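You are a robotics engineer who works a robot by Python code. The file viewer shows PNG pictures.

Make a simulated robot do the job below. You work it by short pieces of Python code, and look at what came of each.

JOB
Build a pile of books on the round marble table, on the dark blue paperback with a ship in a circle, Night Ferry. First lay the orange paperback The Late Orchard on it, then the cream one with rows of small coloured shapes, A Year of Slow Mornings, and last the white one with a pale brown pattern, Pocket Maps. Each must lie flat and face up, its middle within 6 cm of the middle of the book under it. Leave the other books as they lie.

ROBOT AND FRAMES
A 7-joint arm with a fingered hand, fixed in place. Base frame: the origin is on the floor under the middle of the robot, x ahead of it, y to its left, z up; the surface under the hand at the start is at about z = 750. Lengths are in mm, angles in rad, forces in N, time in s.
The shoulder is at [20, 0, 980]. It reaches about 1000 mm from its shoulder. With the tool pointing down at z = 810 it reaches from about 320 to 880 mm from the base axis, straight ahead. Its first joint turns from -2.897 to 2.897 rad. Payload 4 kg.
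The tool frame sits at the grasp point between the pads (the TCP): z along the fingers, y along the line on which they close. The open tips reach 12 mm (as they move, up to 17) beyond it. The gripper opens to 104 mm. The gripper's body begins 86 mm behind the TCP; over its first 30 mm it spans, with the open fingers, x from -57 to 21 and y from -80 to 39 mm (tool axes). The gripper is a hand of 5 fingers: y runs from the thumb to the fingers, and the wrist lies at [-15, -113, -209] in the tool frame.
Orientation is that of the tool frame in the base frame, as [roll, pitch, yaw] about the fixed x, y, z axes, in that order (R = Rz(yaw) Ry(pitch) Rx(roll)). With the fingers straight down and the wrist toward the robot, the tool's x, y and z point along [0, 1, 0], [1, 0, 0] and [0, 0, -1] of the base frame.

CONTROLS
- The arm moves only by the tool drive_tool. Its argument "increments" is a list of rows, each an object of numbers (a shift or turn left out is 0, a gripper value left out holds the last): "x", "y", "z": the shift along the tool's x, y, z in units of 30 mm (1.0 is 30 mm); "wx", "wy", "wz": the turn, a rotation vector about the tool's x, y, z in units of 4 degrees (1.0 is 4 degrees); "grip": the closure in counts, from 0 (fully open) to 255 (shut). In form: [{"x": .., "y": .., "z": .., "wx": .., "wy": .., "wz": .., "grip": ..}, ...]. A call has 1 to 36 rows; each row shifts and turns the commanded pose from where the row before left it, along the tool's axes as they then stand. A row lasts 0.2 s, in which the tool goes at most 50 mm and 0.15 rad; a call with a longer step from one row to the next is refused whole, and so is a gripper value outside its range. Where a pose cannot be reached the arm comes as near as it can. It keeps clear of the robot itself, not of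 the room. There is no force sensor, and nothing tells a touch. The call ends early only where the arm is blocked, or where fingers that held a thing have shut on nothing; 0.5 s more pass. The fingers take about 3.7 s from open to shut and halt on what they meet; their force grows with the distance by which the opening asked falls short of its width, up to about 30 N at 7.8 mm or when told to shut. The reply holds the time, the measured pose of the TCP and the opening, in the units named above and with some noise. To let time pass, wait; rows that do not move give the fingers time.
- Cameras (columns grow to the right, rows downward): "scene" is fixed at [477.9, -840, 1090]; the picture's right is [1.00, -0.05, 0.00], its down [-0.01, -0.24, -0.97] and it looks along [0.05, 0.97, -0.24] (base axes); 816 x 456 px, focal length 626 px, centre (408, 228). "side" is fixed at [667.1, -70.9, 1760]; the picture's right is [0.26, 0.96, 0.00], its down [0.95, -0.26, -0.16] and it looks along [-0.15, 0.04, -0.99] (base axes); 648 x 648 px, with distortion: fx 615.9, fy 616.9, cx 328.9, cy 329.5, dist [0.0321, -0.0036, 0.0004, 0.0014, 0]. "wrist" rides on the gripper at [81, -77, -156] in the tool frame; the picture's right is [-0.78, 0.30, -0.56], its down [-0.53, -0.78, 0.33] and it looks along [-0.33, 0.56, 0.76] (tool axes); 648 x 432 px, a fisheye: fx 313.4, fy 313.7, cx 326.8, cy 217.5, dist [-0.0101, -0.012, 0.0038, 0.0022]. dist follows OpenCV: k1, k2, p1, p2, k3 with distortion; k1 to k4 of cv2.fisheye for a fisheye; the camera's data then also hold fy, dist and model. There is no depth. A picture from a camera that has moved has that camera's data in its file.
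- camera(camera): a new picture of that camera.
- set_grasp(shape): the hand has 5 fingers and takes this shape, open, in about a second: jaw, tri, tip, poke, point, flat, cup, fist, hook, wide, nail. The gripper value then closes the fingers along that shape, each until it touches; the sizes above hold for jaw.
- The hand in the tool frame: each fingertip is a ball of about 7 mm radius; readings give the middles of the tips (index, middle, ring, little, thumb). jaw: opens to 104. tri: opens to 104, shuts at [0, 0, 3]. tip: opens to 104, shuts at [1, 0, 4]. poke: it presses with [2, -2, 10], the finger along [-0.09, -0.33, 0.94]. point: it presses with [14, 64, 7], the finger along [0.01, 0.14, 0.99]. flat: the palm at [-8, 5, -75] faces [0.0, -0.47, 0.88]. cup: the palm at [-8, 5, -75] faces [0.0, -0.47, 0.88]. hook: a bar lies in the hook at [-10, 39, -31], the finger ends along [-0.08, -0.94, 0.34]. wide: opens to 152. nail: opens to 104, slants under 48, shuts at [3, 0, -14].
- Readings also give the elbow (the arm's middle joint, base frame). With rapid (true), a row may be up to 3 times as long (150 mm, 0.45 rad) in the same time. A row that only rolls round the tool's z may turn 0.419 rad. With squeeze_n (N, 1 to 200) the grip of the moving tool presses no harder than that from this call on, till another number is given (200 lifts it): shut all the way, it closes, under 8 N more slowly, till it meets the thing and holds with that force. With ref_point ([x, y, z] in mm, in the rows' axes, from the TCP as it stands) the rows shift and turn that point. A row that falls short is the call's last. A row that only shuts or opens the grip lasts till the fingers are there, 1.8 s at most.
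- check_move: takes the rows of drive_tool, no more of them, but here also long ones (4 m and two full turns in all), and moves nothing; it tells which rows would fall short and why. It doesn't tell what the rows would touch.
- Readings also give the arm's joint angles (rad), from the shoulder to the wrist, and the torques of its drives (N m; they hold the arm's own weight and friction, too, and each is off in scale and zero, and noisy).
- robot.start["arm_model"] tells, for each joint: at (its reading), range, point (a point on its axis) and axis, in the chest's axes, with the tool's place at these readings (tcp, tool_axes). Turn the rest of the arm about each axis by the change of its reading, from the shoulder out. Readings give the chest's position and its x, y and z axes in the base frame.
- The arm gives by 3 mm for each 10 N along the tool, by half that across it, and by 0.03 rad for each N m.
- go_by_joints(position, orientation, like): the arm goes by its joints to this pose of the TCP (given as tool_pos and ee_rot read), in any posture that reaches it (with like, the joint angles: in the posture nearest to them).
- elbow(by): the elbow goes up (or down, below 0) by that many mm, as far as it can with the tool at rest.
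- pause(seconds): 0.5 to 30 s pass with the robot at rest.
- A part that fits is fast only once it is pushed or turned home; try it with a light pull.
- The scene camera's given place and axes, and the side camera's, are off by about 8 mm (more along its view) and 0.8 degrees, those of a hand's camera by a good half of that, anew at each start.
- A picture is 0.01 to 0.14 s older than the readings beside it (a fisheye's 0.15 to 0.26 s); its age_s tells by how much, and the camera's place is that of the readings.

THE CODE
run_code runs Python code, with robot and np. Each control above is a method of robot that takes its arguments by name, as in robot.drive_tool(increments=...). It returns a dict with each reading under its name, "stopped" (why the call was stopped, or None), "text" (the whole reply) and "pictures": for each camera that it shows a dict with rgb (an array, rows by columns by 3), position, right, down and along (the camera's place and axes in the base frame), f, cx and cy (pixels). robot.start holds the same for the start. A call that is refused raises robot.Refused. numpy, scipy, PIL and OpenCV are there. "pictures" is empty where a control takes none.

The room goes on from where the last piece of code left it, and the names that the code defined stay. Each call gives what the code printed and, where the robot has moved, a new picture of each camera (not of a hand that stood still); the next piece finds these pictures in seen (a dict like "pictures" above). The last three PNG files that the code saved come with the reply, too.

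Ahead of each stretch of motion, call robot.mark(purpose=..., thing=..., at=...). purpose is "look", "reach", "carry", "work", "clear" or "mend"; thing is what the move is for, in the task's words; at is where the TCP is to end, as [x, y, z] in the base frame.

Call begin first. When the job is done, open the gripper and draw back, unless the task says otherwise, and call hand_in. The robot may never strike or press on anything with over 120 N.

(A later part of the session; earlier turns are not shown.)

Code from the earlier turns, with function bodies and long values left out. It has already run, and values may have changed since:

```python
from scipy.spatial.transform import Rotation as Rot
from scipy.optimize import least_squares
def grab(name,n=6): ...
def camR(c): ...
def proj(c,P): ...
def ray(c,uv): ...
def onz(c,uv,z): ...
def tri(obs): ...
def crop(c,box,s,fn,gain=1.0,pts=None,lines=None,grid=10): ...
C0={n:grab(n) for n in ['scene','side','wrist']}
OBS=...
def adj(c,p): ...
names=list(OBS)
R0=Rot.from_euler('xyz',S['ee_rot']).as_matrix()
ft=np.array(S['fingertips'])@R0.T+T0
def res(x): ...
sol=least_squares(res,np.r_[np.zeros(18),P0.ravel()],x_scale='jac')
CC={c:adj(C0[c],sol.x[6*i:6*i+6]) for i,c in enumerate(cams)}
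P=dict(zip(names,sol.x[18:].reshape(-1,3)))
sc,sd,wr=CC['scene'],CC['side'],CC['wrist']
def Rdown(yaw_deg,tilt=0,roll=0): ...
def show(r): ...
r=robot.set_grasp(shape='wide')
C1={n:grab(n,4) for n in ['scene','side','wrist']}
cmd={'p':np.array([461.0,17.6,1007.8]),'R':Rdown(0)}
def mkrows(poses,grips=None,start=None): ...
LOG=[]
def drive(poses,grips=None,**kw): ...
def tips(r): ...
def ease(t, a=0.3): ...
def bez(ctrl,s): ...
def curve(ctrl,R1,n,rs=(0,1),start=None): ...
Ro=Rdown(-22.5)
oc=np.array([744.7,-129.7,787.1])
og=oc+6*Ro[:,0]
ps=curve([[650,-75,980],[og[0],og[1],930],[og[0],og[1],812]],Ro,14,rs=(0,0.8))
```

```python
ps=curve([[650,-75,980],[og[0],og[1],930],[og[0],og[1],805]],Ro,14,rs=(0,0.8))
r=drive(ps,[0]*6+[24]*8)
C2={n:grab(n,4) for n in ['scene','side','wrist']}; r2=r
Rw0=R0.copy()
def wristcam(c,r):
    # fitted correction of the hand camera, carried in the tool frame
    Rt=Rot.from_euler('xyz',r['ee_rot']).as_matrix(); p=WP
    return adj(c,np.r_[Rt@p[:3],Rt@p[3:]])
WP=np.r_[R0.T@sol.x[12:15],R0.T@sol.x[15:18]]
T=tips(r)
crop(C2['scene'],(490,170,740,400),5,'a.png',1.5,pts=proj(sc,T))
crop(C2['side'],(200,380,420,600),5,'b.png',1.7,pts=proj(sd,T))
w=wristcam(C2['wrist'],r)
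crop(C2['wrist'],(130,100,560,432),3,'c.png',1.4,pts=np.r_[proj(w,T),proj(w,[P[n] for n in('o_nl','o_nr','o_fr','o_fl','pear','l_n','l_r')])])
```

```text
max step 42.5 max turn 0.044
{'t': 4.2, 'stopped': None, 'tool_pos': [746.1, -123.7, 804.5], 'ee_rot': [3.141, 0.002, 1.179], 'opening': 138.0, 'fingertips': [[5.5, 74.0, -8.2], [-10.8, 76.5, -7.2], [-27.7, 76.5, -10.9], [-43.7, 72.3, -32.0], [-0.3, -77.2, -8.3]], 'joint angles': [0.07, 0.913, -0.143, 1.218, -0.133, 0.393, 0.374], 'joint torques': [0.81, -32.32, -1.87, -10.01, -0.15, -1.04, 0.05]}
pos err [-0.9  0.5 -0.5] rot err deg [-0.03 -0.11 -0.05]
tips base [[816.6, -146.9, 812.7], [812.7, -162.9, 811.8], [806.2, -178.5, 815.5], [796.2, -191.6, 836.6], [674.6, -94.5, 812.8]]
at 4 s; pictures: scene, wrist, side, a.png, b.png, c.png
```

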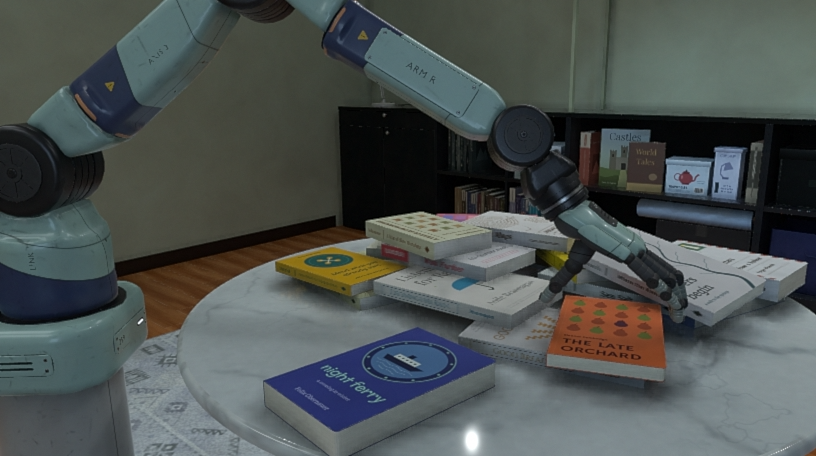

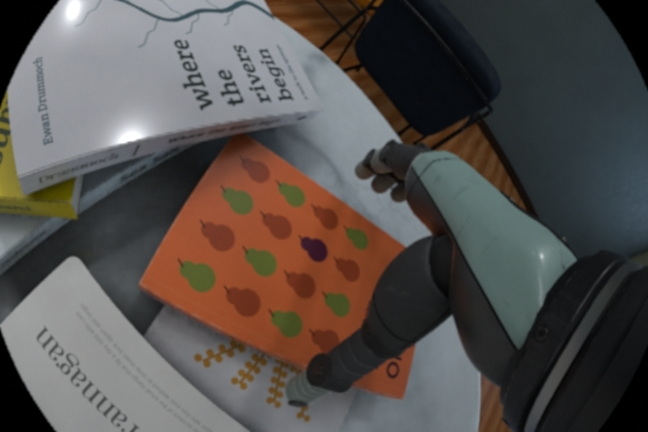

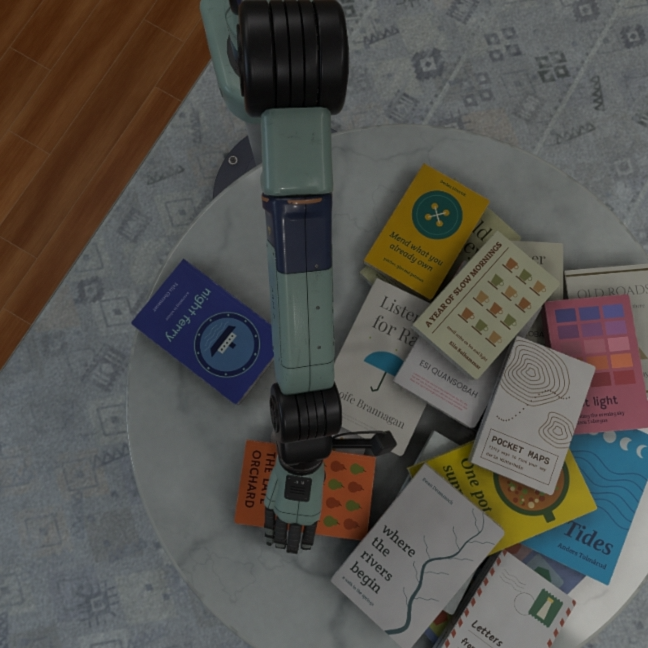

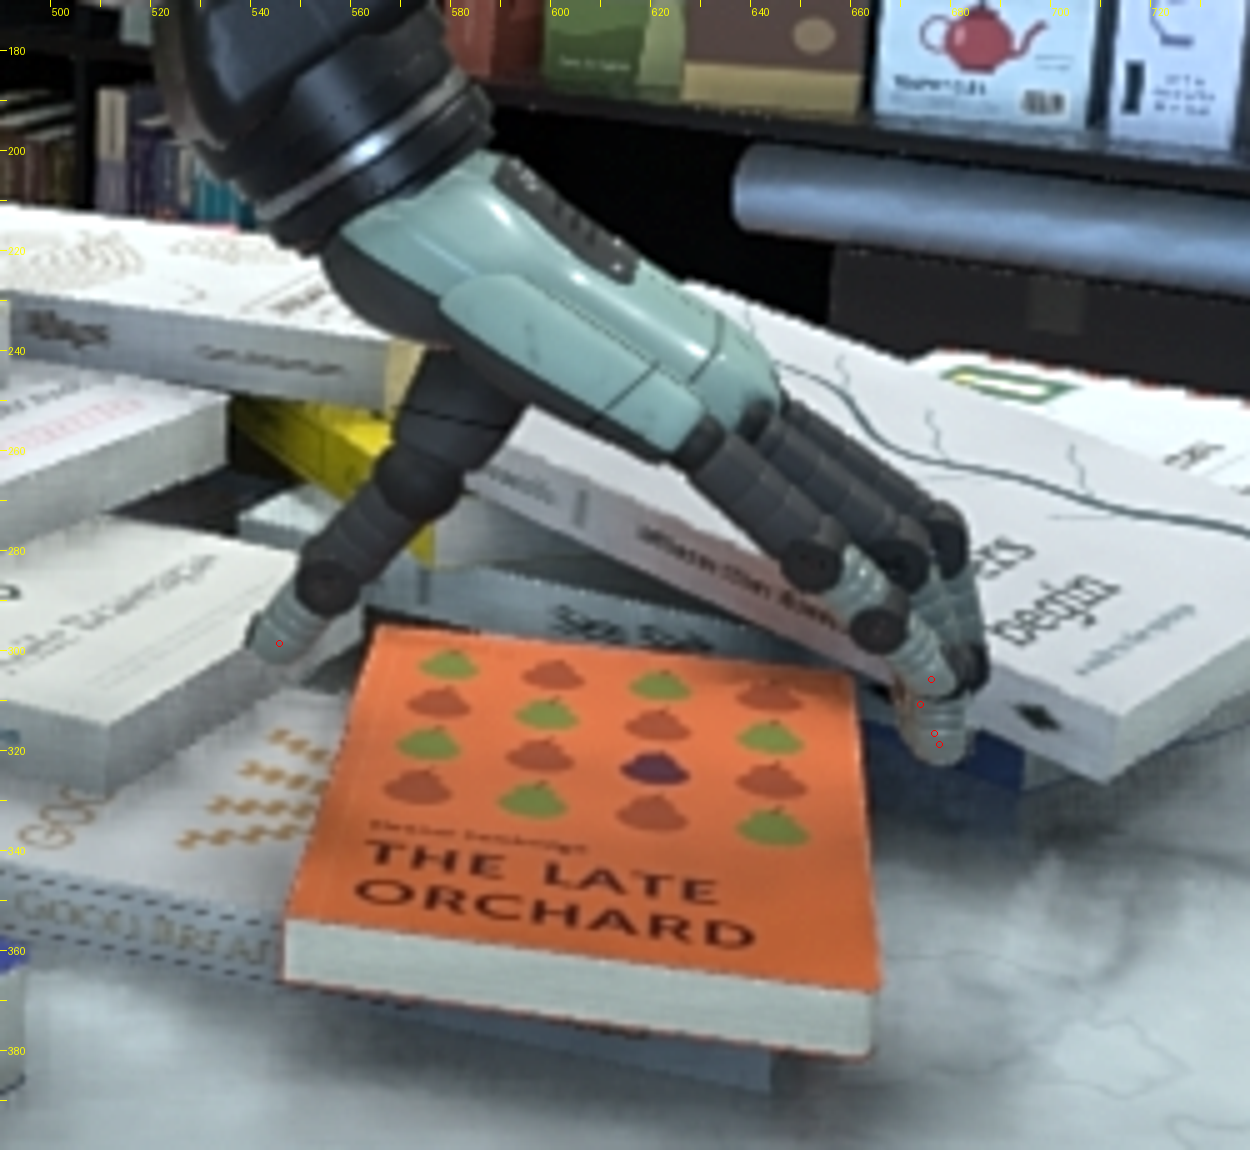

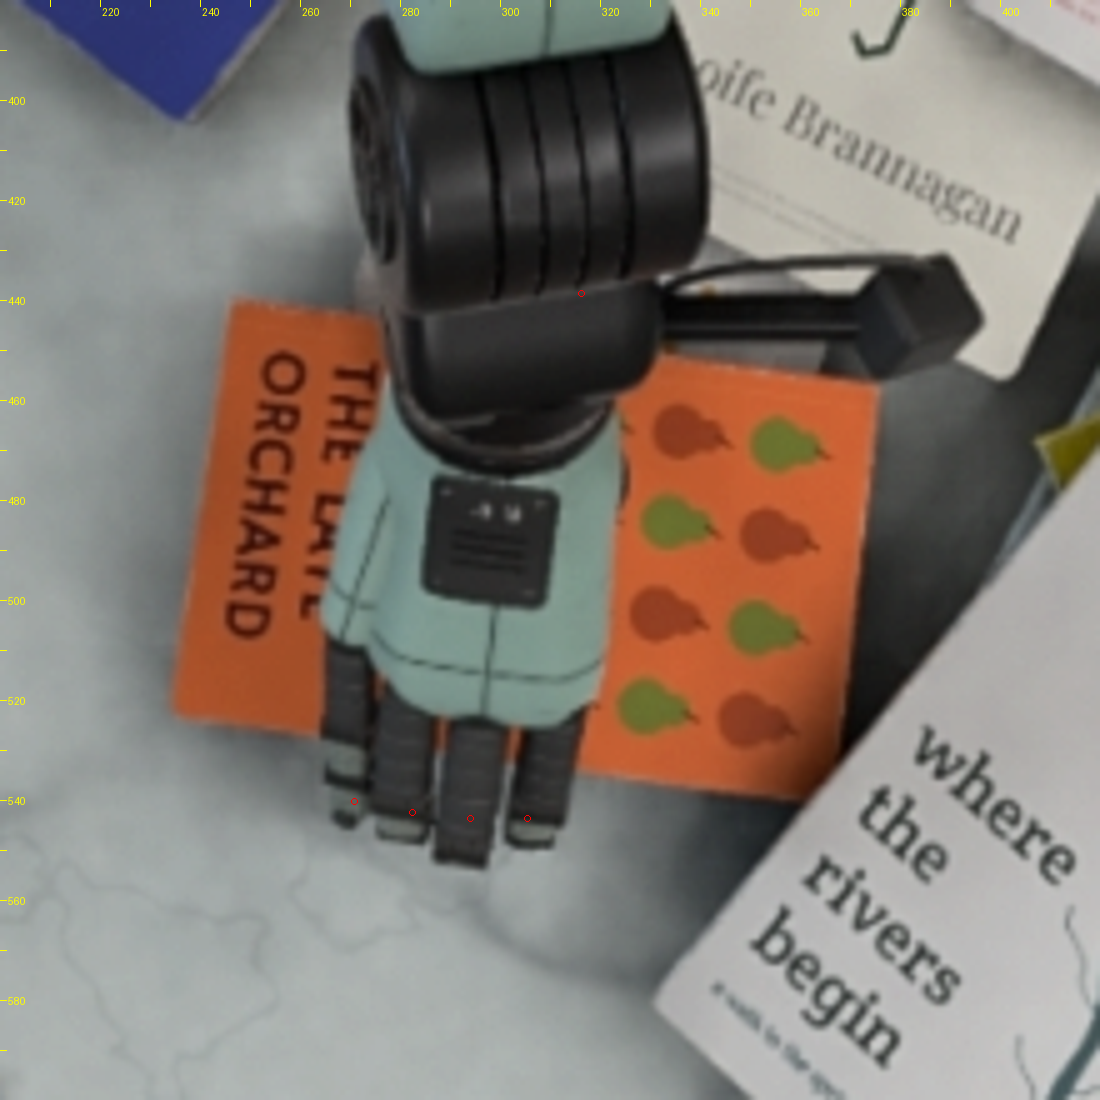

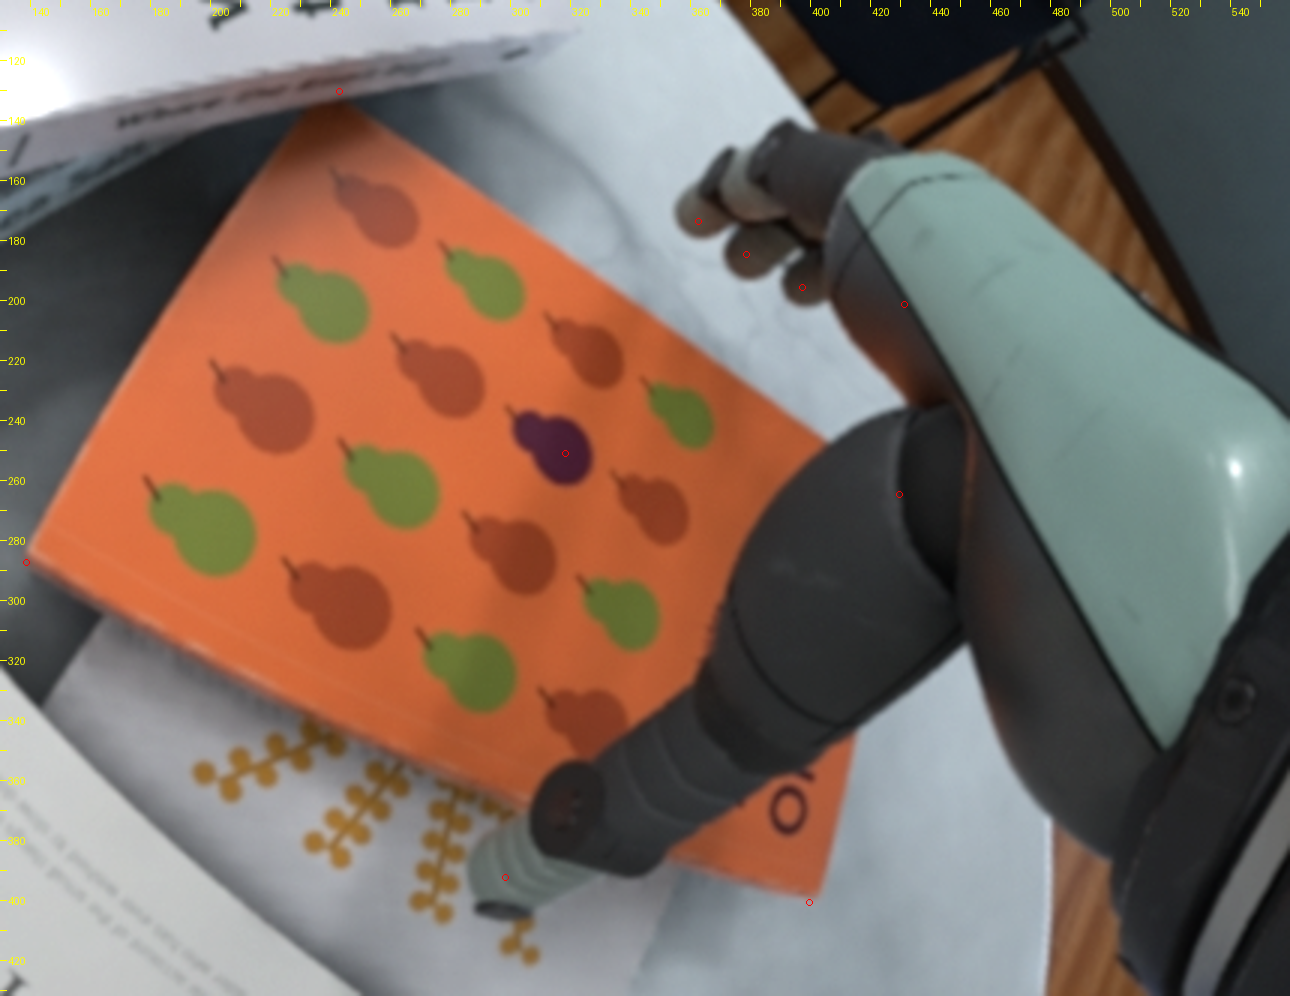

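```python
OBS['o_nl'].pop('wrist',None)
OBS['o_nl']['w2']=(403.5,400.3); OBS['o_fl']['w2']=(139.5,282.5); OBS['pear']['w2']=(317,250.3); OBS['l_r']['w2']=(75,253.5)
KN=[('scene',ft[4],(332.6,140.7),1.0),('wrist',ft[4],(301.3,360),3),('wrist',ft[0],(347.5,194.5),3),('side',ft[3],(335.5,300.5),2),
    ('scene',T[4],(544.6,298),1.0),('scene',T[2],(677.8,318),1.0),('side',T[3],(269.6,541),1.0),('side',T[0],(306,544.5),1.5),
    ('w2',T[0],(363.5,171),1.5),('w2',T[1],(379.5,185),1.5),('w2',T[2],(398.5,194),1.5),('w2',T[4],(298.5,391),2)]
VIEWS={'scene':(C0['scene'],0,None),'side':(C0['side'],1,None),'wrist':(C0['wrist'],2,R0),'w2':(C2['wrist'],2,Rot.from_euler('xyz',r2['ee_rot']).as_matrix())}
def mkc(x):
    cc={}
    for n,(c,i,Rt) in VIEWS.items():
        p=x[6*i:6*i+6]
        cc[n]=adj(c,p if Rt is None else np.r_[Rt@p[:3],Rt@p[3:]])
    return cc
def res(x):
    cc=mkc(x); P=dict(zip(names,x[18:].reshape(-1,3))); r=[]
    for n in names:
        for c,uv in OBS[n].items(): r+=list((proj(cc[c],P[n])[0]-uv)/(0.6 if c in('scene','side','wrist') else 1.2))
    for c,Q,uv,s in KN: r+=list((proj(cc[c],Q)[0]-uv)/s)
    for i in range(3):
        k=0.55 if i==2 else 1
        r+=list(x[6*i:6*i+3]/(7*k))+list(x[6*i+3:6*i+6]/(0.012*k))
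    zb=[P[n][2] for n in('b_l','b_f','b_r','b_n')]; r+=list((zb-np.mean(zb))/0.5)
    zb=[P[n][2] for n in('o_nl','o_nr','o_fl','o_fr')]; r+=list((zb-np.mean(zb))/0.7)
    return np.array(r)
def fit():
    global sol,CC,P,sc,sd,wr,WP
    sol=least_squares(res,np.r_[np.zeros(18),np.array([P[n] for n in names]).ravel()],x_scale='jac')
    CC=mkc(sol.x); sc,sd,wr=CC['scene'],CC['side'],CC['wrist']; WP=sol.x[12:18]
    P=dict(zip(names,sol.x[18:].reshape(-1,3))); print(sol.cost)
    for q in (['o_nl','o_nr','o_fr','o_fl'],['c_n','c_r','c_f','c_l'],['p_n','p_r','p_f','p_l'],['b_l','b_n','b_r','b_f']):
        Q=np.array([P[n] for n in q]); v=Q[2]+Q[3]-Q[0]-Q[1]
        print(q,Q.mean(0).round(1),np.linalg.norm(Q-np.roll(Q,-1,0),axis=1).round(1),'yaw',round(np.degrees(np.arctan2(v[1],v[0]))-90,1),Q[:,2].round(1))
fit()
for c,Q,uv,s in KN: print(c,(proj(CC[c],Q)[0]-uv).round(1))
print(P['g'],P['e_n'],P['l_n'])
```

```text
22.275625909484134
['o_nl', 'o_nr', 'o_fr', 'o_fl'] [ 745.1 -130.2  786.1] [125.1 198.6 124.8 202.7] yaw -21.9 [785.9 786.3 786.3 786.1]
['c_n', 'c_r', 'c_f', 'c_l'] [543.1 206.5 839. ] [124.7 198.8 124.5 198.8] yaw 33.5 [838.7 840.4 839.2 837.8]
['p_n', 'p_r', 'p_f', 'p_l'] [719.1 227.  834.9] [123.8 201.6 124.5 201.1] yaw 53.3 [834.8 835.3 833.9 835.6]
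['b_l', 'b_n', 'b_r', 'b_f'] [ 466.5 -219.5  780.2] [134.1 216.3 133.9 217.3] yaw -51.4 [780.2 780.3 780.4 780. ]
scene [-0.1  0.2]
wrist [ 0.7 -3.4]
wrist [ 0.7 -1. ]
side [ 0.8 -0.6]
scene [ 1.3 -0.2]
scene [-0.4 -0.3]
side [ 1.3 -0.9]
side [-0.7 -1.2]
w2 [-0.   1.9]
w2 [-0.1 -1.1]
w2 [-0.1  0.8]
w2 [0.6 0. ]
[ 561.23183616 -109.08025223  769.74503212] [619.66480552  42.51991753 811.54192121] [631.87733998 -92.60802335 789.94166725]
at 4 s; pictures: none, as the robot has not moved
```

```python
Ro=Rdown(-22.2); oc=np.array([745.1,-130.2,785.8]); og=oc+6*Ro[:,0]-0.3*Ro[:,1]; og[2]=773
ps=curve([og],Ro,5)
r=drive(ps+[ps[-1]],[24]*5+[255],squeeze_n=22)
def look(r,sb=None,db=None,wb=None,ss=5,ds=5,ws=3,n=3):
    global CN
    CN={k:grab(k,n) for k in ['scene','side','wrist']}; T=tips(r)
    if sb: crop(CN['scene'],sb,ss,'a.png',1.5,pts=proj(sc,T))
    if db: crop(CN['side'],db,ds,'b.png',1.7,pts=proj(sd,T))
    if wb: crop(CN['wrist'],wb,ws,'c.png',1.4,pts=proj(wristcam(CN['wrist'],r),T))
look(r,(500,220,730,400),None,(130,100,560,432),ss=6)
```

```text
max step 9.1 max turn 0.001
{'t': 7.7, 'stopped': None, 'tool_pos': [748.4, -124.7, 776.1], 'ee_rot': [3.14, 0.002, 1.184], 'opening': 116.4, 'fingertips': [[6.0, 66.1, -1.2], [-11.0, 65.1, 0.5], [-26.5, 65.1, -3.4], [-43.0, 56.1, -18.8], [0.2, -70.1, -3.0]], 'joint angles': [0.072, 0.96, -0.145, 1.218, -0.131, 0.344, 0.377], 'joint torques': [0.88, -30.42, -0.66, -7.94, -0.05, -1.0, 0.05]}
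pos err [ 1.3 -0.2  3.1] rot err deg [-0.09 -0.11 -0.04]
tips base [[811.9, -144.1, 777.4], [804.5, -159.4, 775.7], [798.7, -173.8, 779.7], [784.1, -185.6, 795.1], [683.6, -98.1, 779.0]]
at 8 s; pictures: scene, wrist, side, a.png, c.png
```

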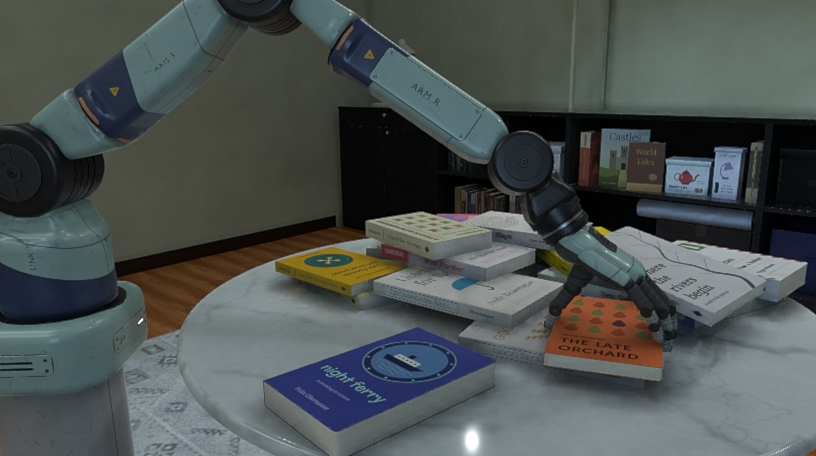

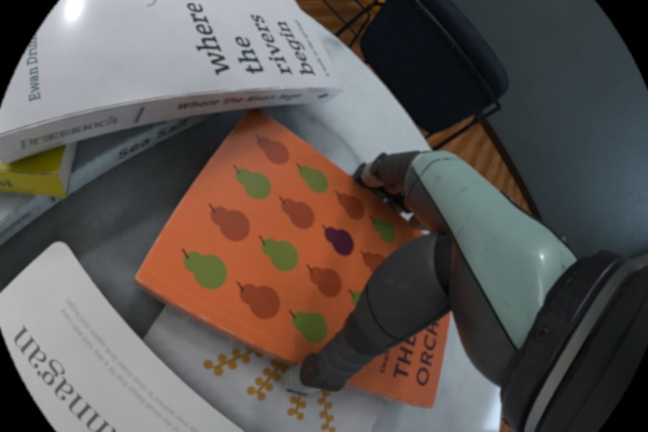

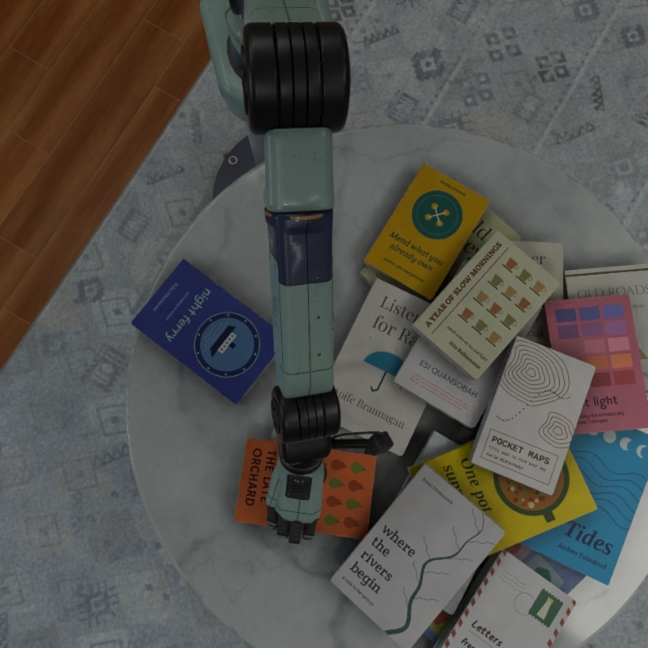

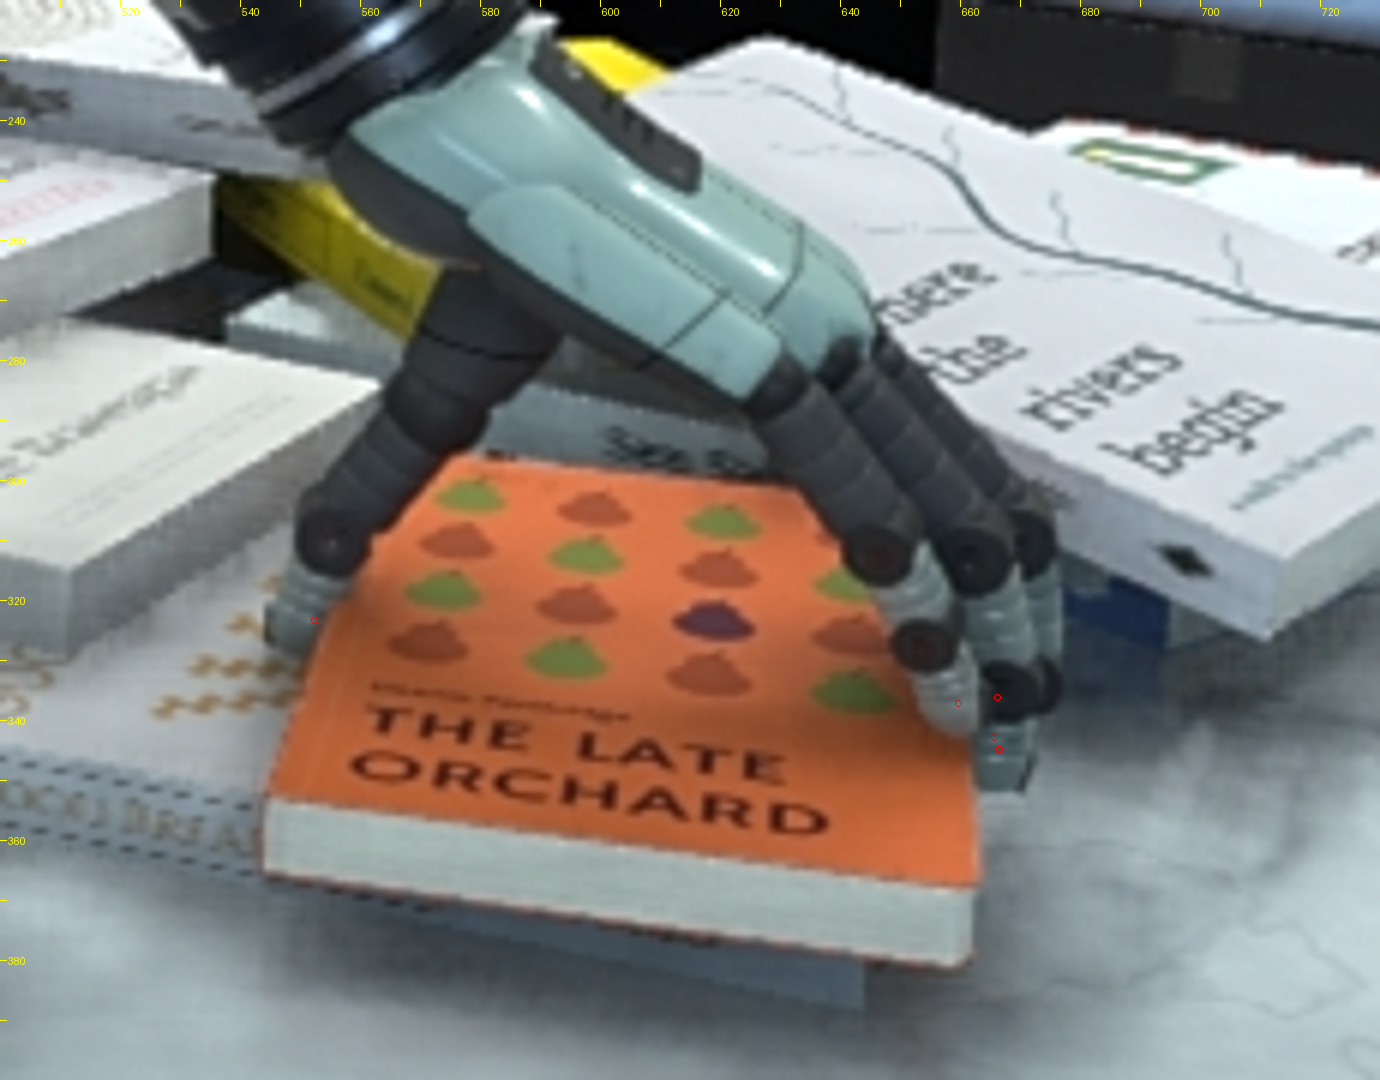

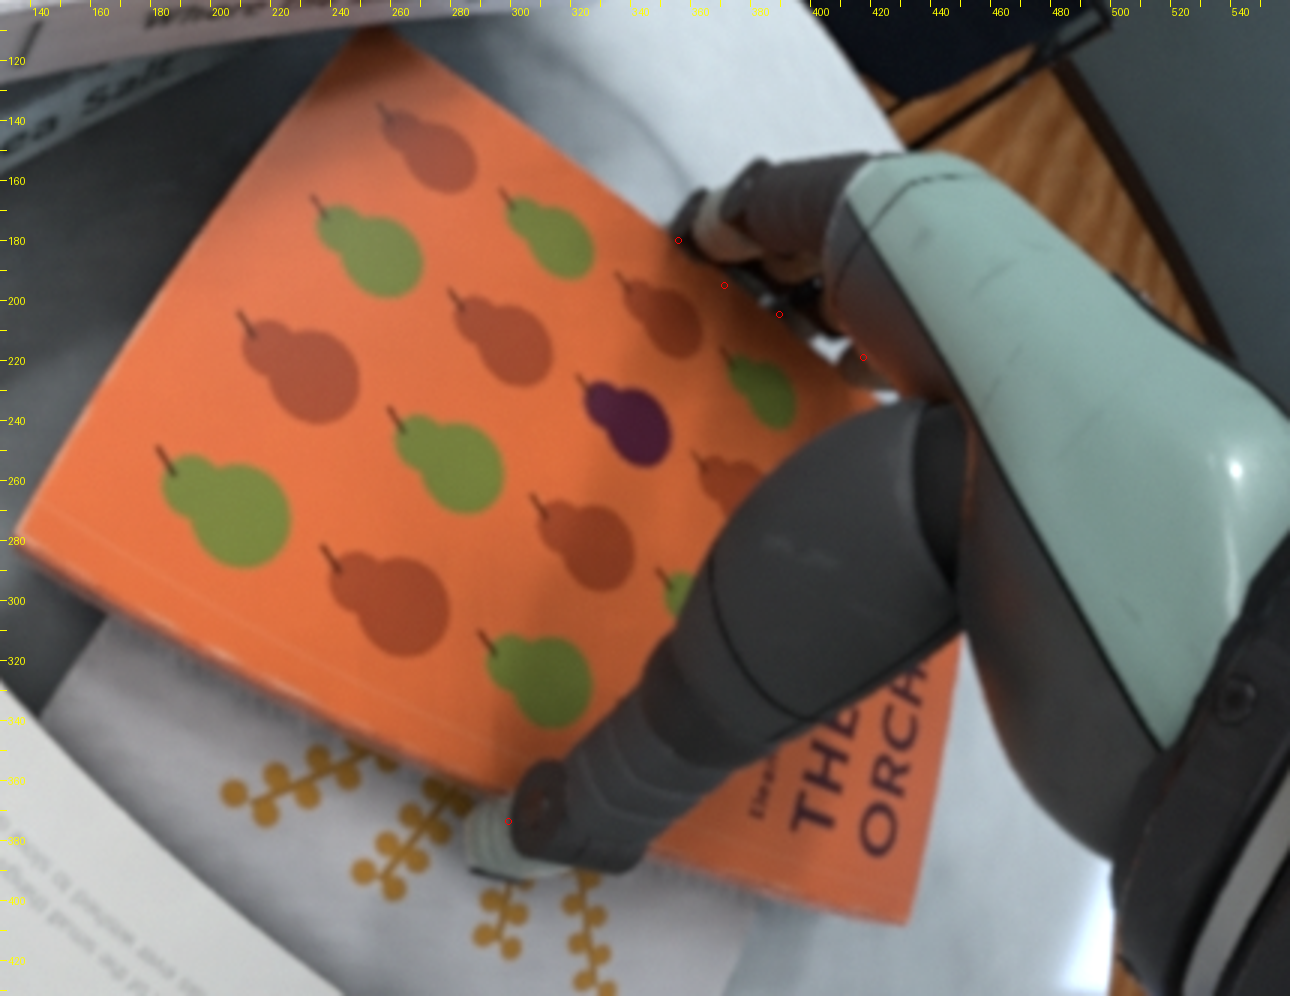

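```python
Rb=Rdown(-51.4); bc=np.array([466.5,-219.5,780.2])
op=bc+6*Rb[:,0]+3*Rb[:,1]+[0,0,6]
robot.mark(purpose='carry',thing='the orange paperback The Late Orchard',at=[float(v) for v in op.round()])
v=Ro[:,0]; u=Ro[:,1]; g=og.copy(); Z=np.array([0,0,1.])
pts=[g+3*Z,g+5*Z-2*v,g+6*Z-9*v-1*u,g+7*Z-17*v-2*u,g+13*Z-24*v-3*u,g+23*Z-28*v-4*u,g+30*Z-29*v-5*u]
r=drive([(p,Ro) for p in pts])
look(r,(500,200,730,400),None,(130,80,560,432),ss=5)
```

```text
{'t': 9.7, 'stopped': None, 'tool_pos': [730.4, -150.1, 802.6], 'ee_rot': [3.142, 0.002, 1.182], 'opening': 116.1, 'fingertips': [[6.0, 66.1, -1.2], [-10.8, 63.4, 2.2], [-27.4, 64.9, -1.9], [-43.0, 56.1, -18.8], [0.2, -70.1, -3.0]], 'joint angles': [0.133, 0.888, -0.108, 1.265, -0.129, 0.36, 0.318], 'joint torques': [0.96, -34.84, -1.2, -10.82, -0.13, -1.19, -0.01]}
pos err [-1.1 -0.6 -0.4] rot err deg [ 0.02 -0.11  0.08]
tips base [[793.8, -169.6, 803.8], [785.0, -184.1, 800.4], [780.1, -200.1, 804.5], [766.0, -211.1, 821.5], [665.6, -123.3, 805.6]]
at 10 s; pictures: scene, wrist, side, a.png, c.png
```

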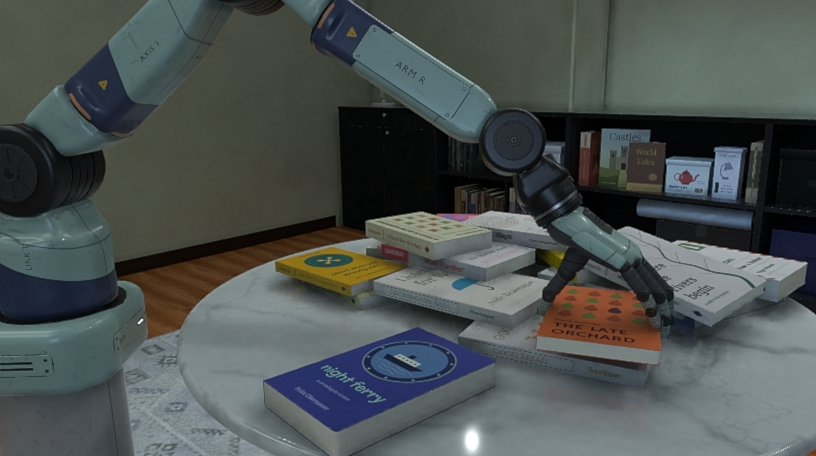

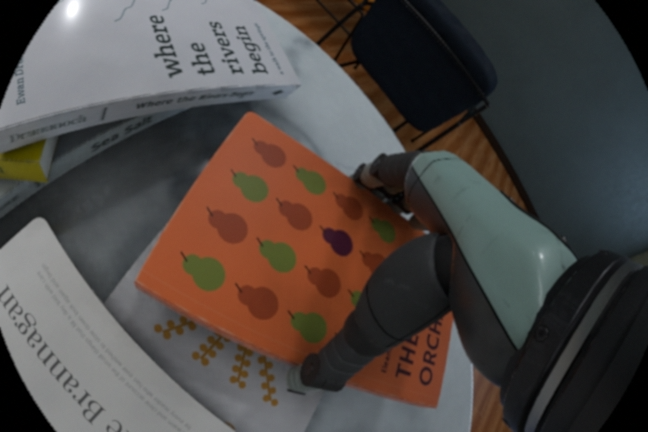

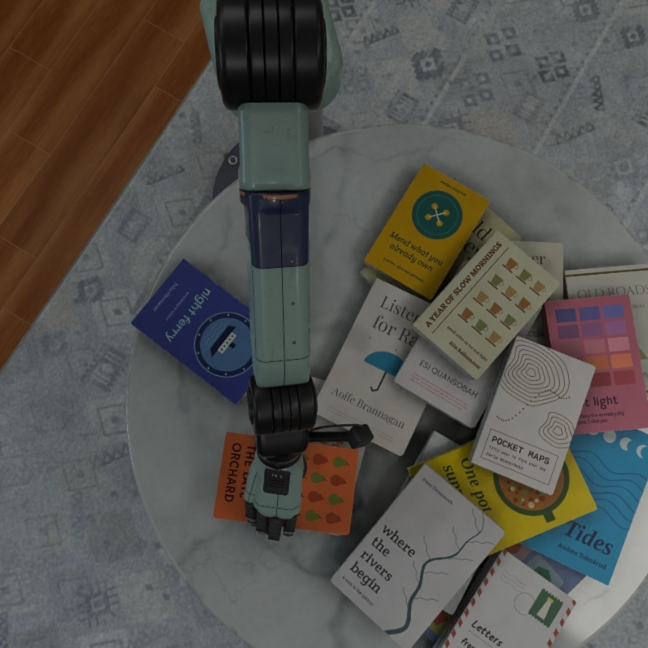

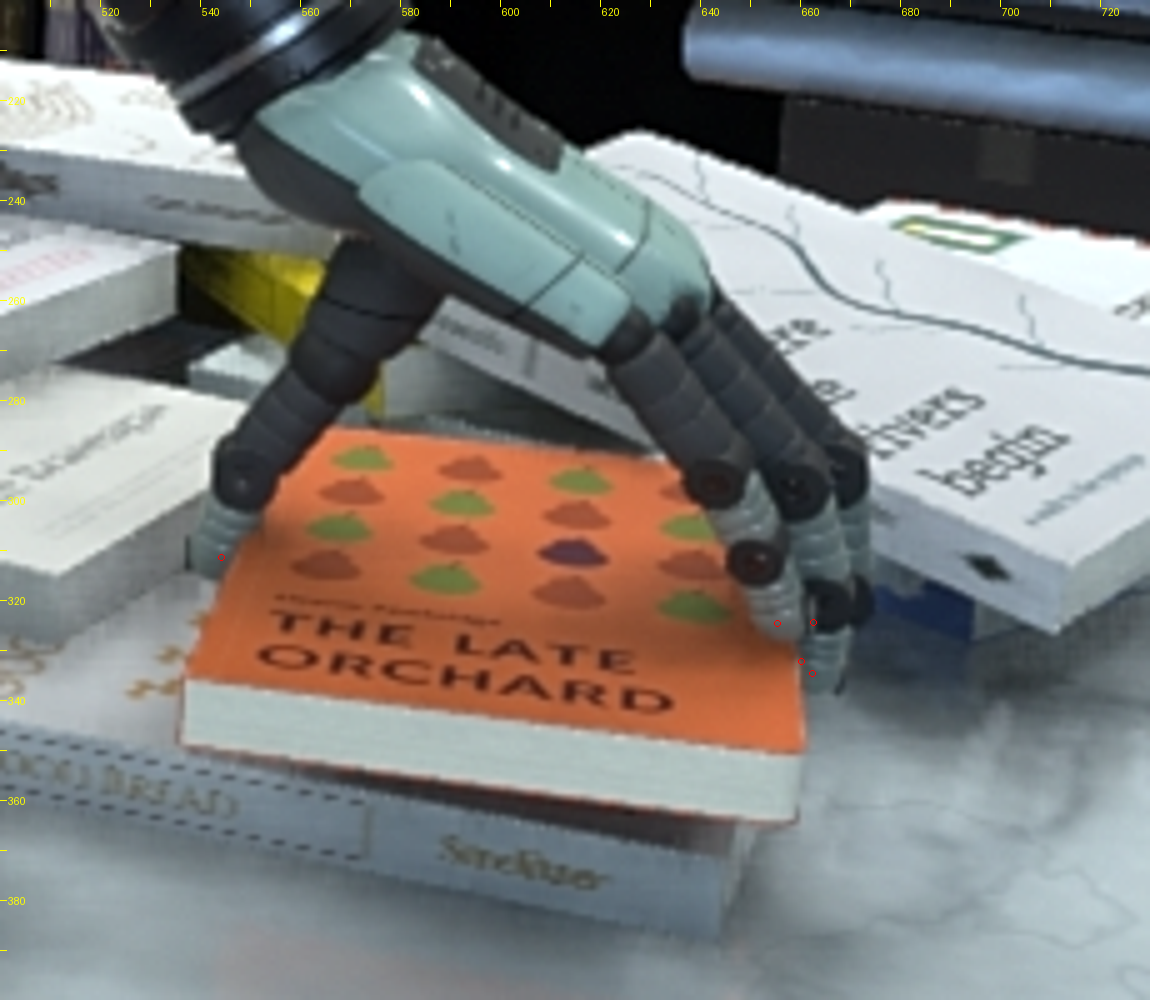

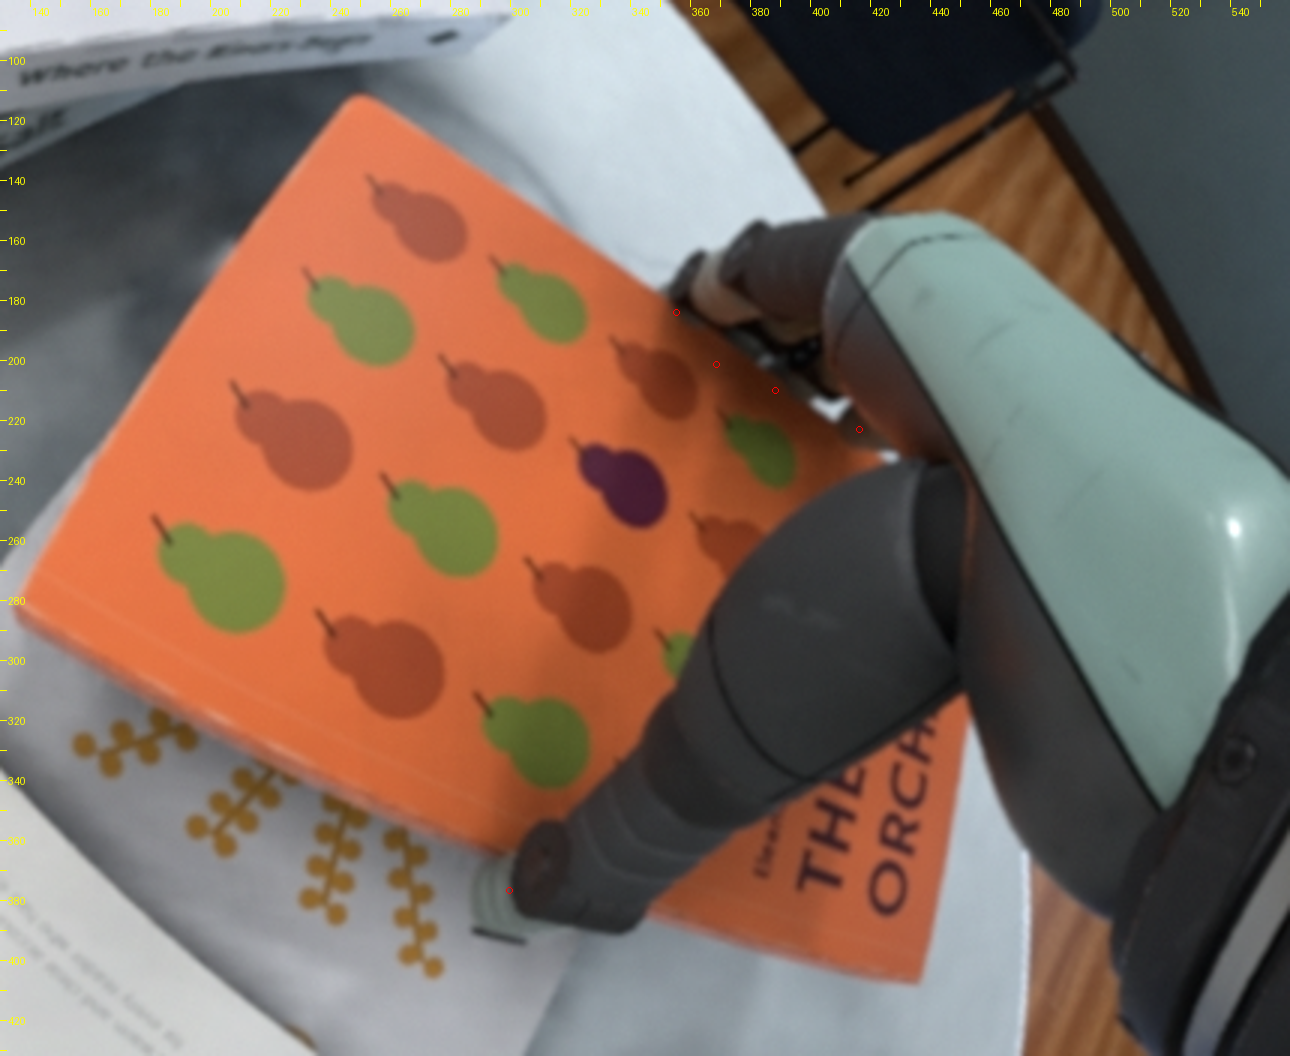

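```python
def intool(r,Q): return (np.array(Q)-r['tool_pos'])@Rot.from_euler('xyz',r['ee_rot']).as_matrix()
w=wristcam(CN['wrist'],r)
for n,o in [('nl',[(sc,(536.7,335.4)),(sd,(226,432)),(w,(436.5,408.5))]),('nr',[(sc,(661.4,350.4)),(sd,(213.5,517.5))]),('fr',[(sd,(349.5,537)),(w,(249,108))]),('pear',[(sc,(614.4,310.4)),(w,(341.5,243))])]:
    Q,e=tri(o); print(n,Q.round(1),intool(r,Q).round(1),e)
op=bc+7*Rb[:,0]+8.5*Rb[:,1]+[0,0,6.5]
ps=curve([cmd['p']+[-30,-25,50],op+[40,0,75],op+[0,0,14]],Rb,14,rs=(0.1,0.85))
print(robot.check_move(increments=mkrows(ps))['text'])
print(np.array([p for p,_ in ps]).round())
```

```text
nl [ 631.  -223.3  818.1] [-105.4  -64.2  -15.3] [array([-0.5, -0.1]), array([ 0. , -0.2]), array([ 0. , -1.1])]
nr [ 747.4 -268.4  817.8] [-103.1   60.6  -15. ] [array([-0.3,  0. ]), array([0. , 0.2])]
fr [824.9 -82.2 806.8] [98.6 61.7 -4.4] [array([-0.3, -0.1]), array([-0.5, -0.3])]
pear [ 743.4 -147.5  814. ] [  7.3  11.  -11.4] [array([-0.4,  0.2]), array([ 0.3, -0.9])]
max step 29.3 max turn 0.061
every row is in reach
fingertips at the last pose, as now bent (base frame): [[523.0, -270.0, 802.0], [509.0, -279.0, 799.0], [497.0, -290.0, 803.0], [479.0, -292.0, 820.0], [433.0, -166.0, 805.0]]
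[[ 730. -151.  806.]
 [ 723. -155.  813.]
 [ 710. -161.  822.]
 [ 689. -170.  831.]
 [ 662. -179.  838.]
 [ 634. -188.  842.]
 [ 606. -196.  843.]
 [ 578. -203.  842.]
 [ 550. -210.  839.]
 [ 522. -216.  831.]
 [ 500. -219.  821.]
 [ 486. -221.  811.]
 [ 479. -222.  804.]
 [ 477. -222.  801.]]
at 10 s; pictures: scene, wrist, side
```

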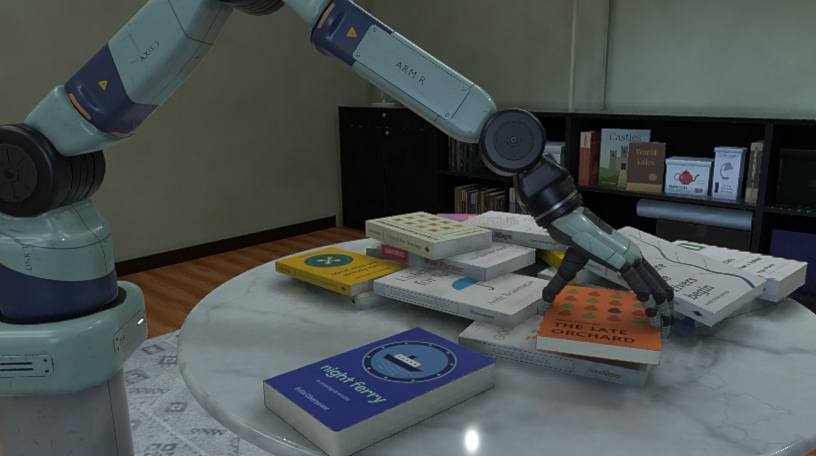

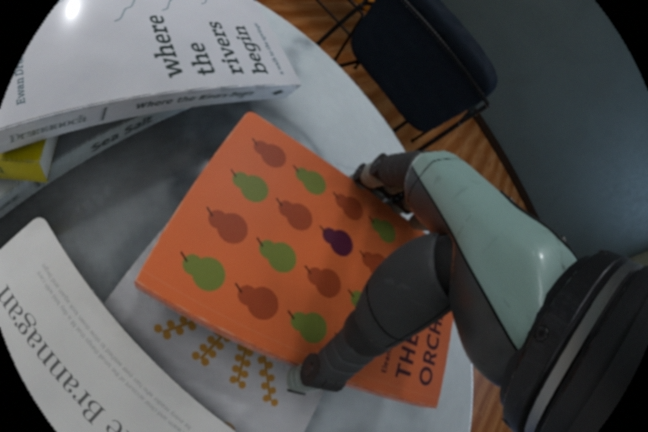

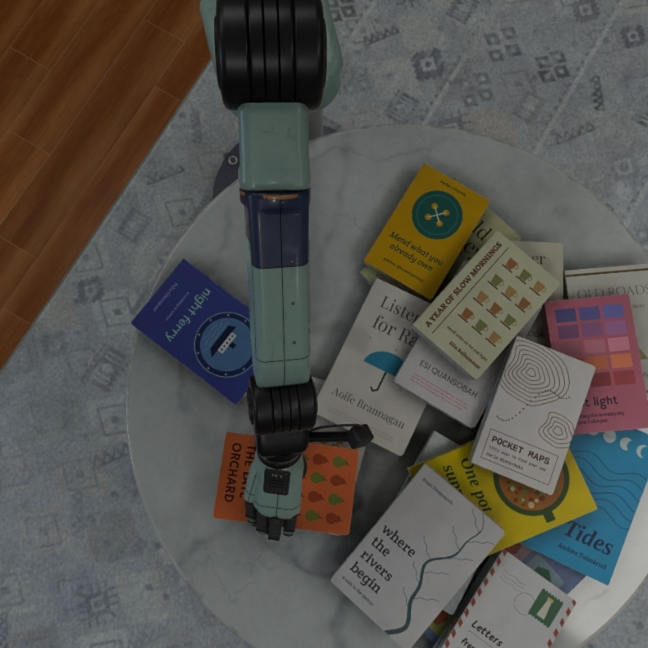

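```python
op=bc+5*Rb[:,0]+6*Rb[:,1]+[0,0,5.5]
Rp=Rdown(-51.2,roll=2.5)
ps=curve([cmd['p']+[-30,-25,55],op+[60,5,75],op+[0,0,60],op+[0,0,7]],Rp,14,rs=(0.1,0.8))
ps+=[(op+[0,0,3],Rp),(op,Rp)]
r=drive(ps)
look(r,(240,220,530,456),(100,200,340,440),None,ss=5,ds=4)
```

```text
max step 31.3 max turn 0.065
{'t': 13.6, 'stopped': None, 'tool_pos': [475.7, -221.1, 786.4], 'ee_rot': [3.136, -0.041, 0.677], 'opening': 116.0, 'fingertips': [[6.5, 63.1, -1.0], [-10.9, 62.8, 2.4], [-27.4, 63.6, -1.5], [-43.0, 56.1, -18.8], [0.6, -72.1, -4.8]], 'joint angles': [-0.119, 0.59, -0.595, 2.054, -0.108, 0.002, 0.717], 'joint torques': [0.14, -19.16, -3.85, -5.5, -0.03, -0.74, 0.08]}
pos err [ 1.5 -0.   0.7] rot err deg [-0.32 -0.15  0.01]
tips base [[520.2, -266.2, 788.0], [506.6, -276.8, 783.9], [494.1, -287.9, 787.1], [476.7, -292.2, 803.7], [430.8, -164.6, 790.8]]
at 14 s; pictures: scene, wrist, side, a.png, b.png
```

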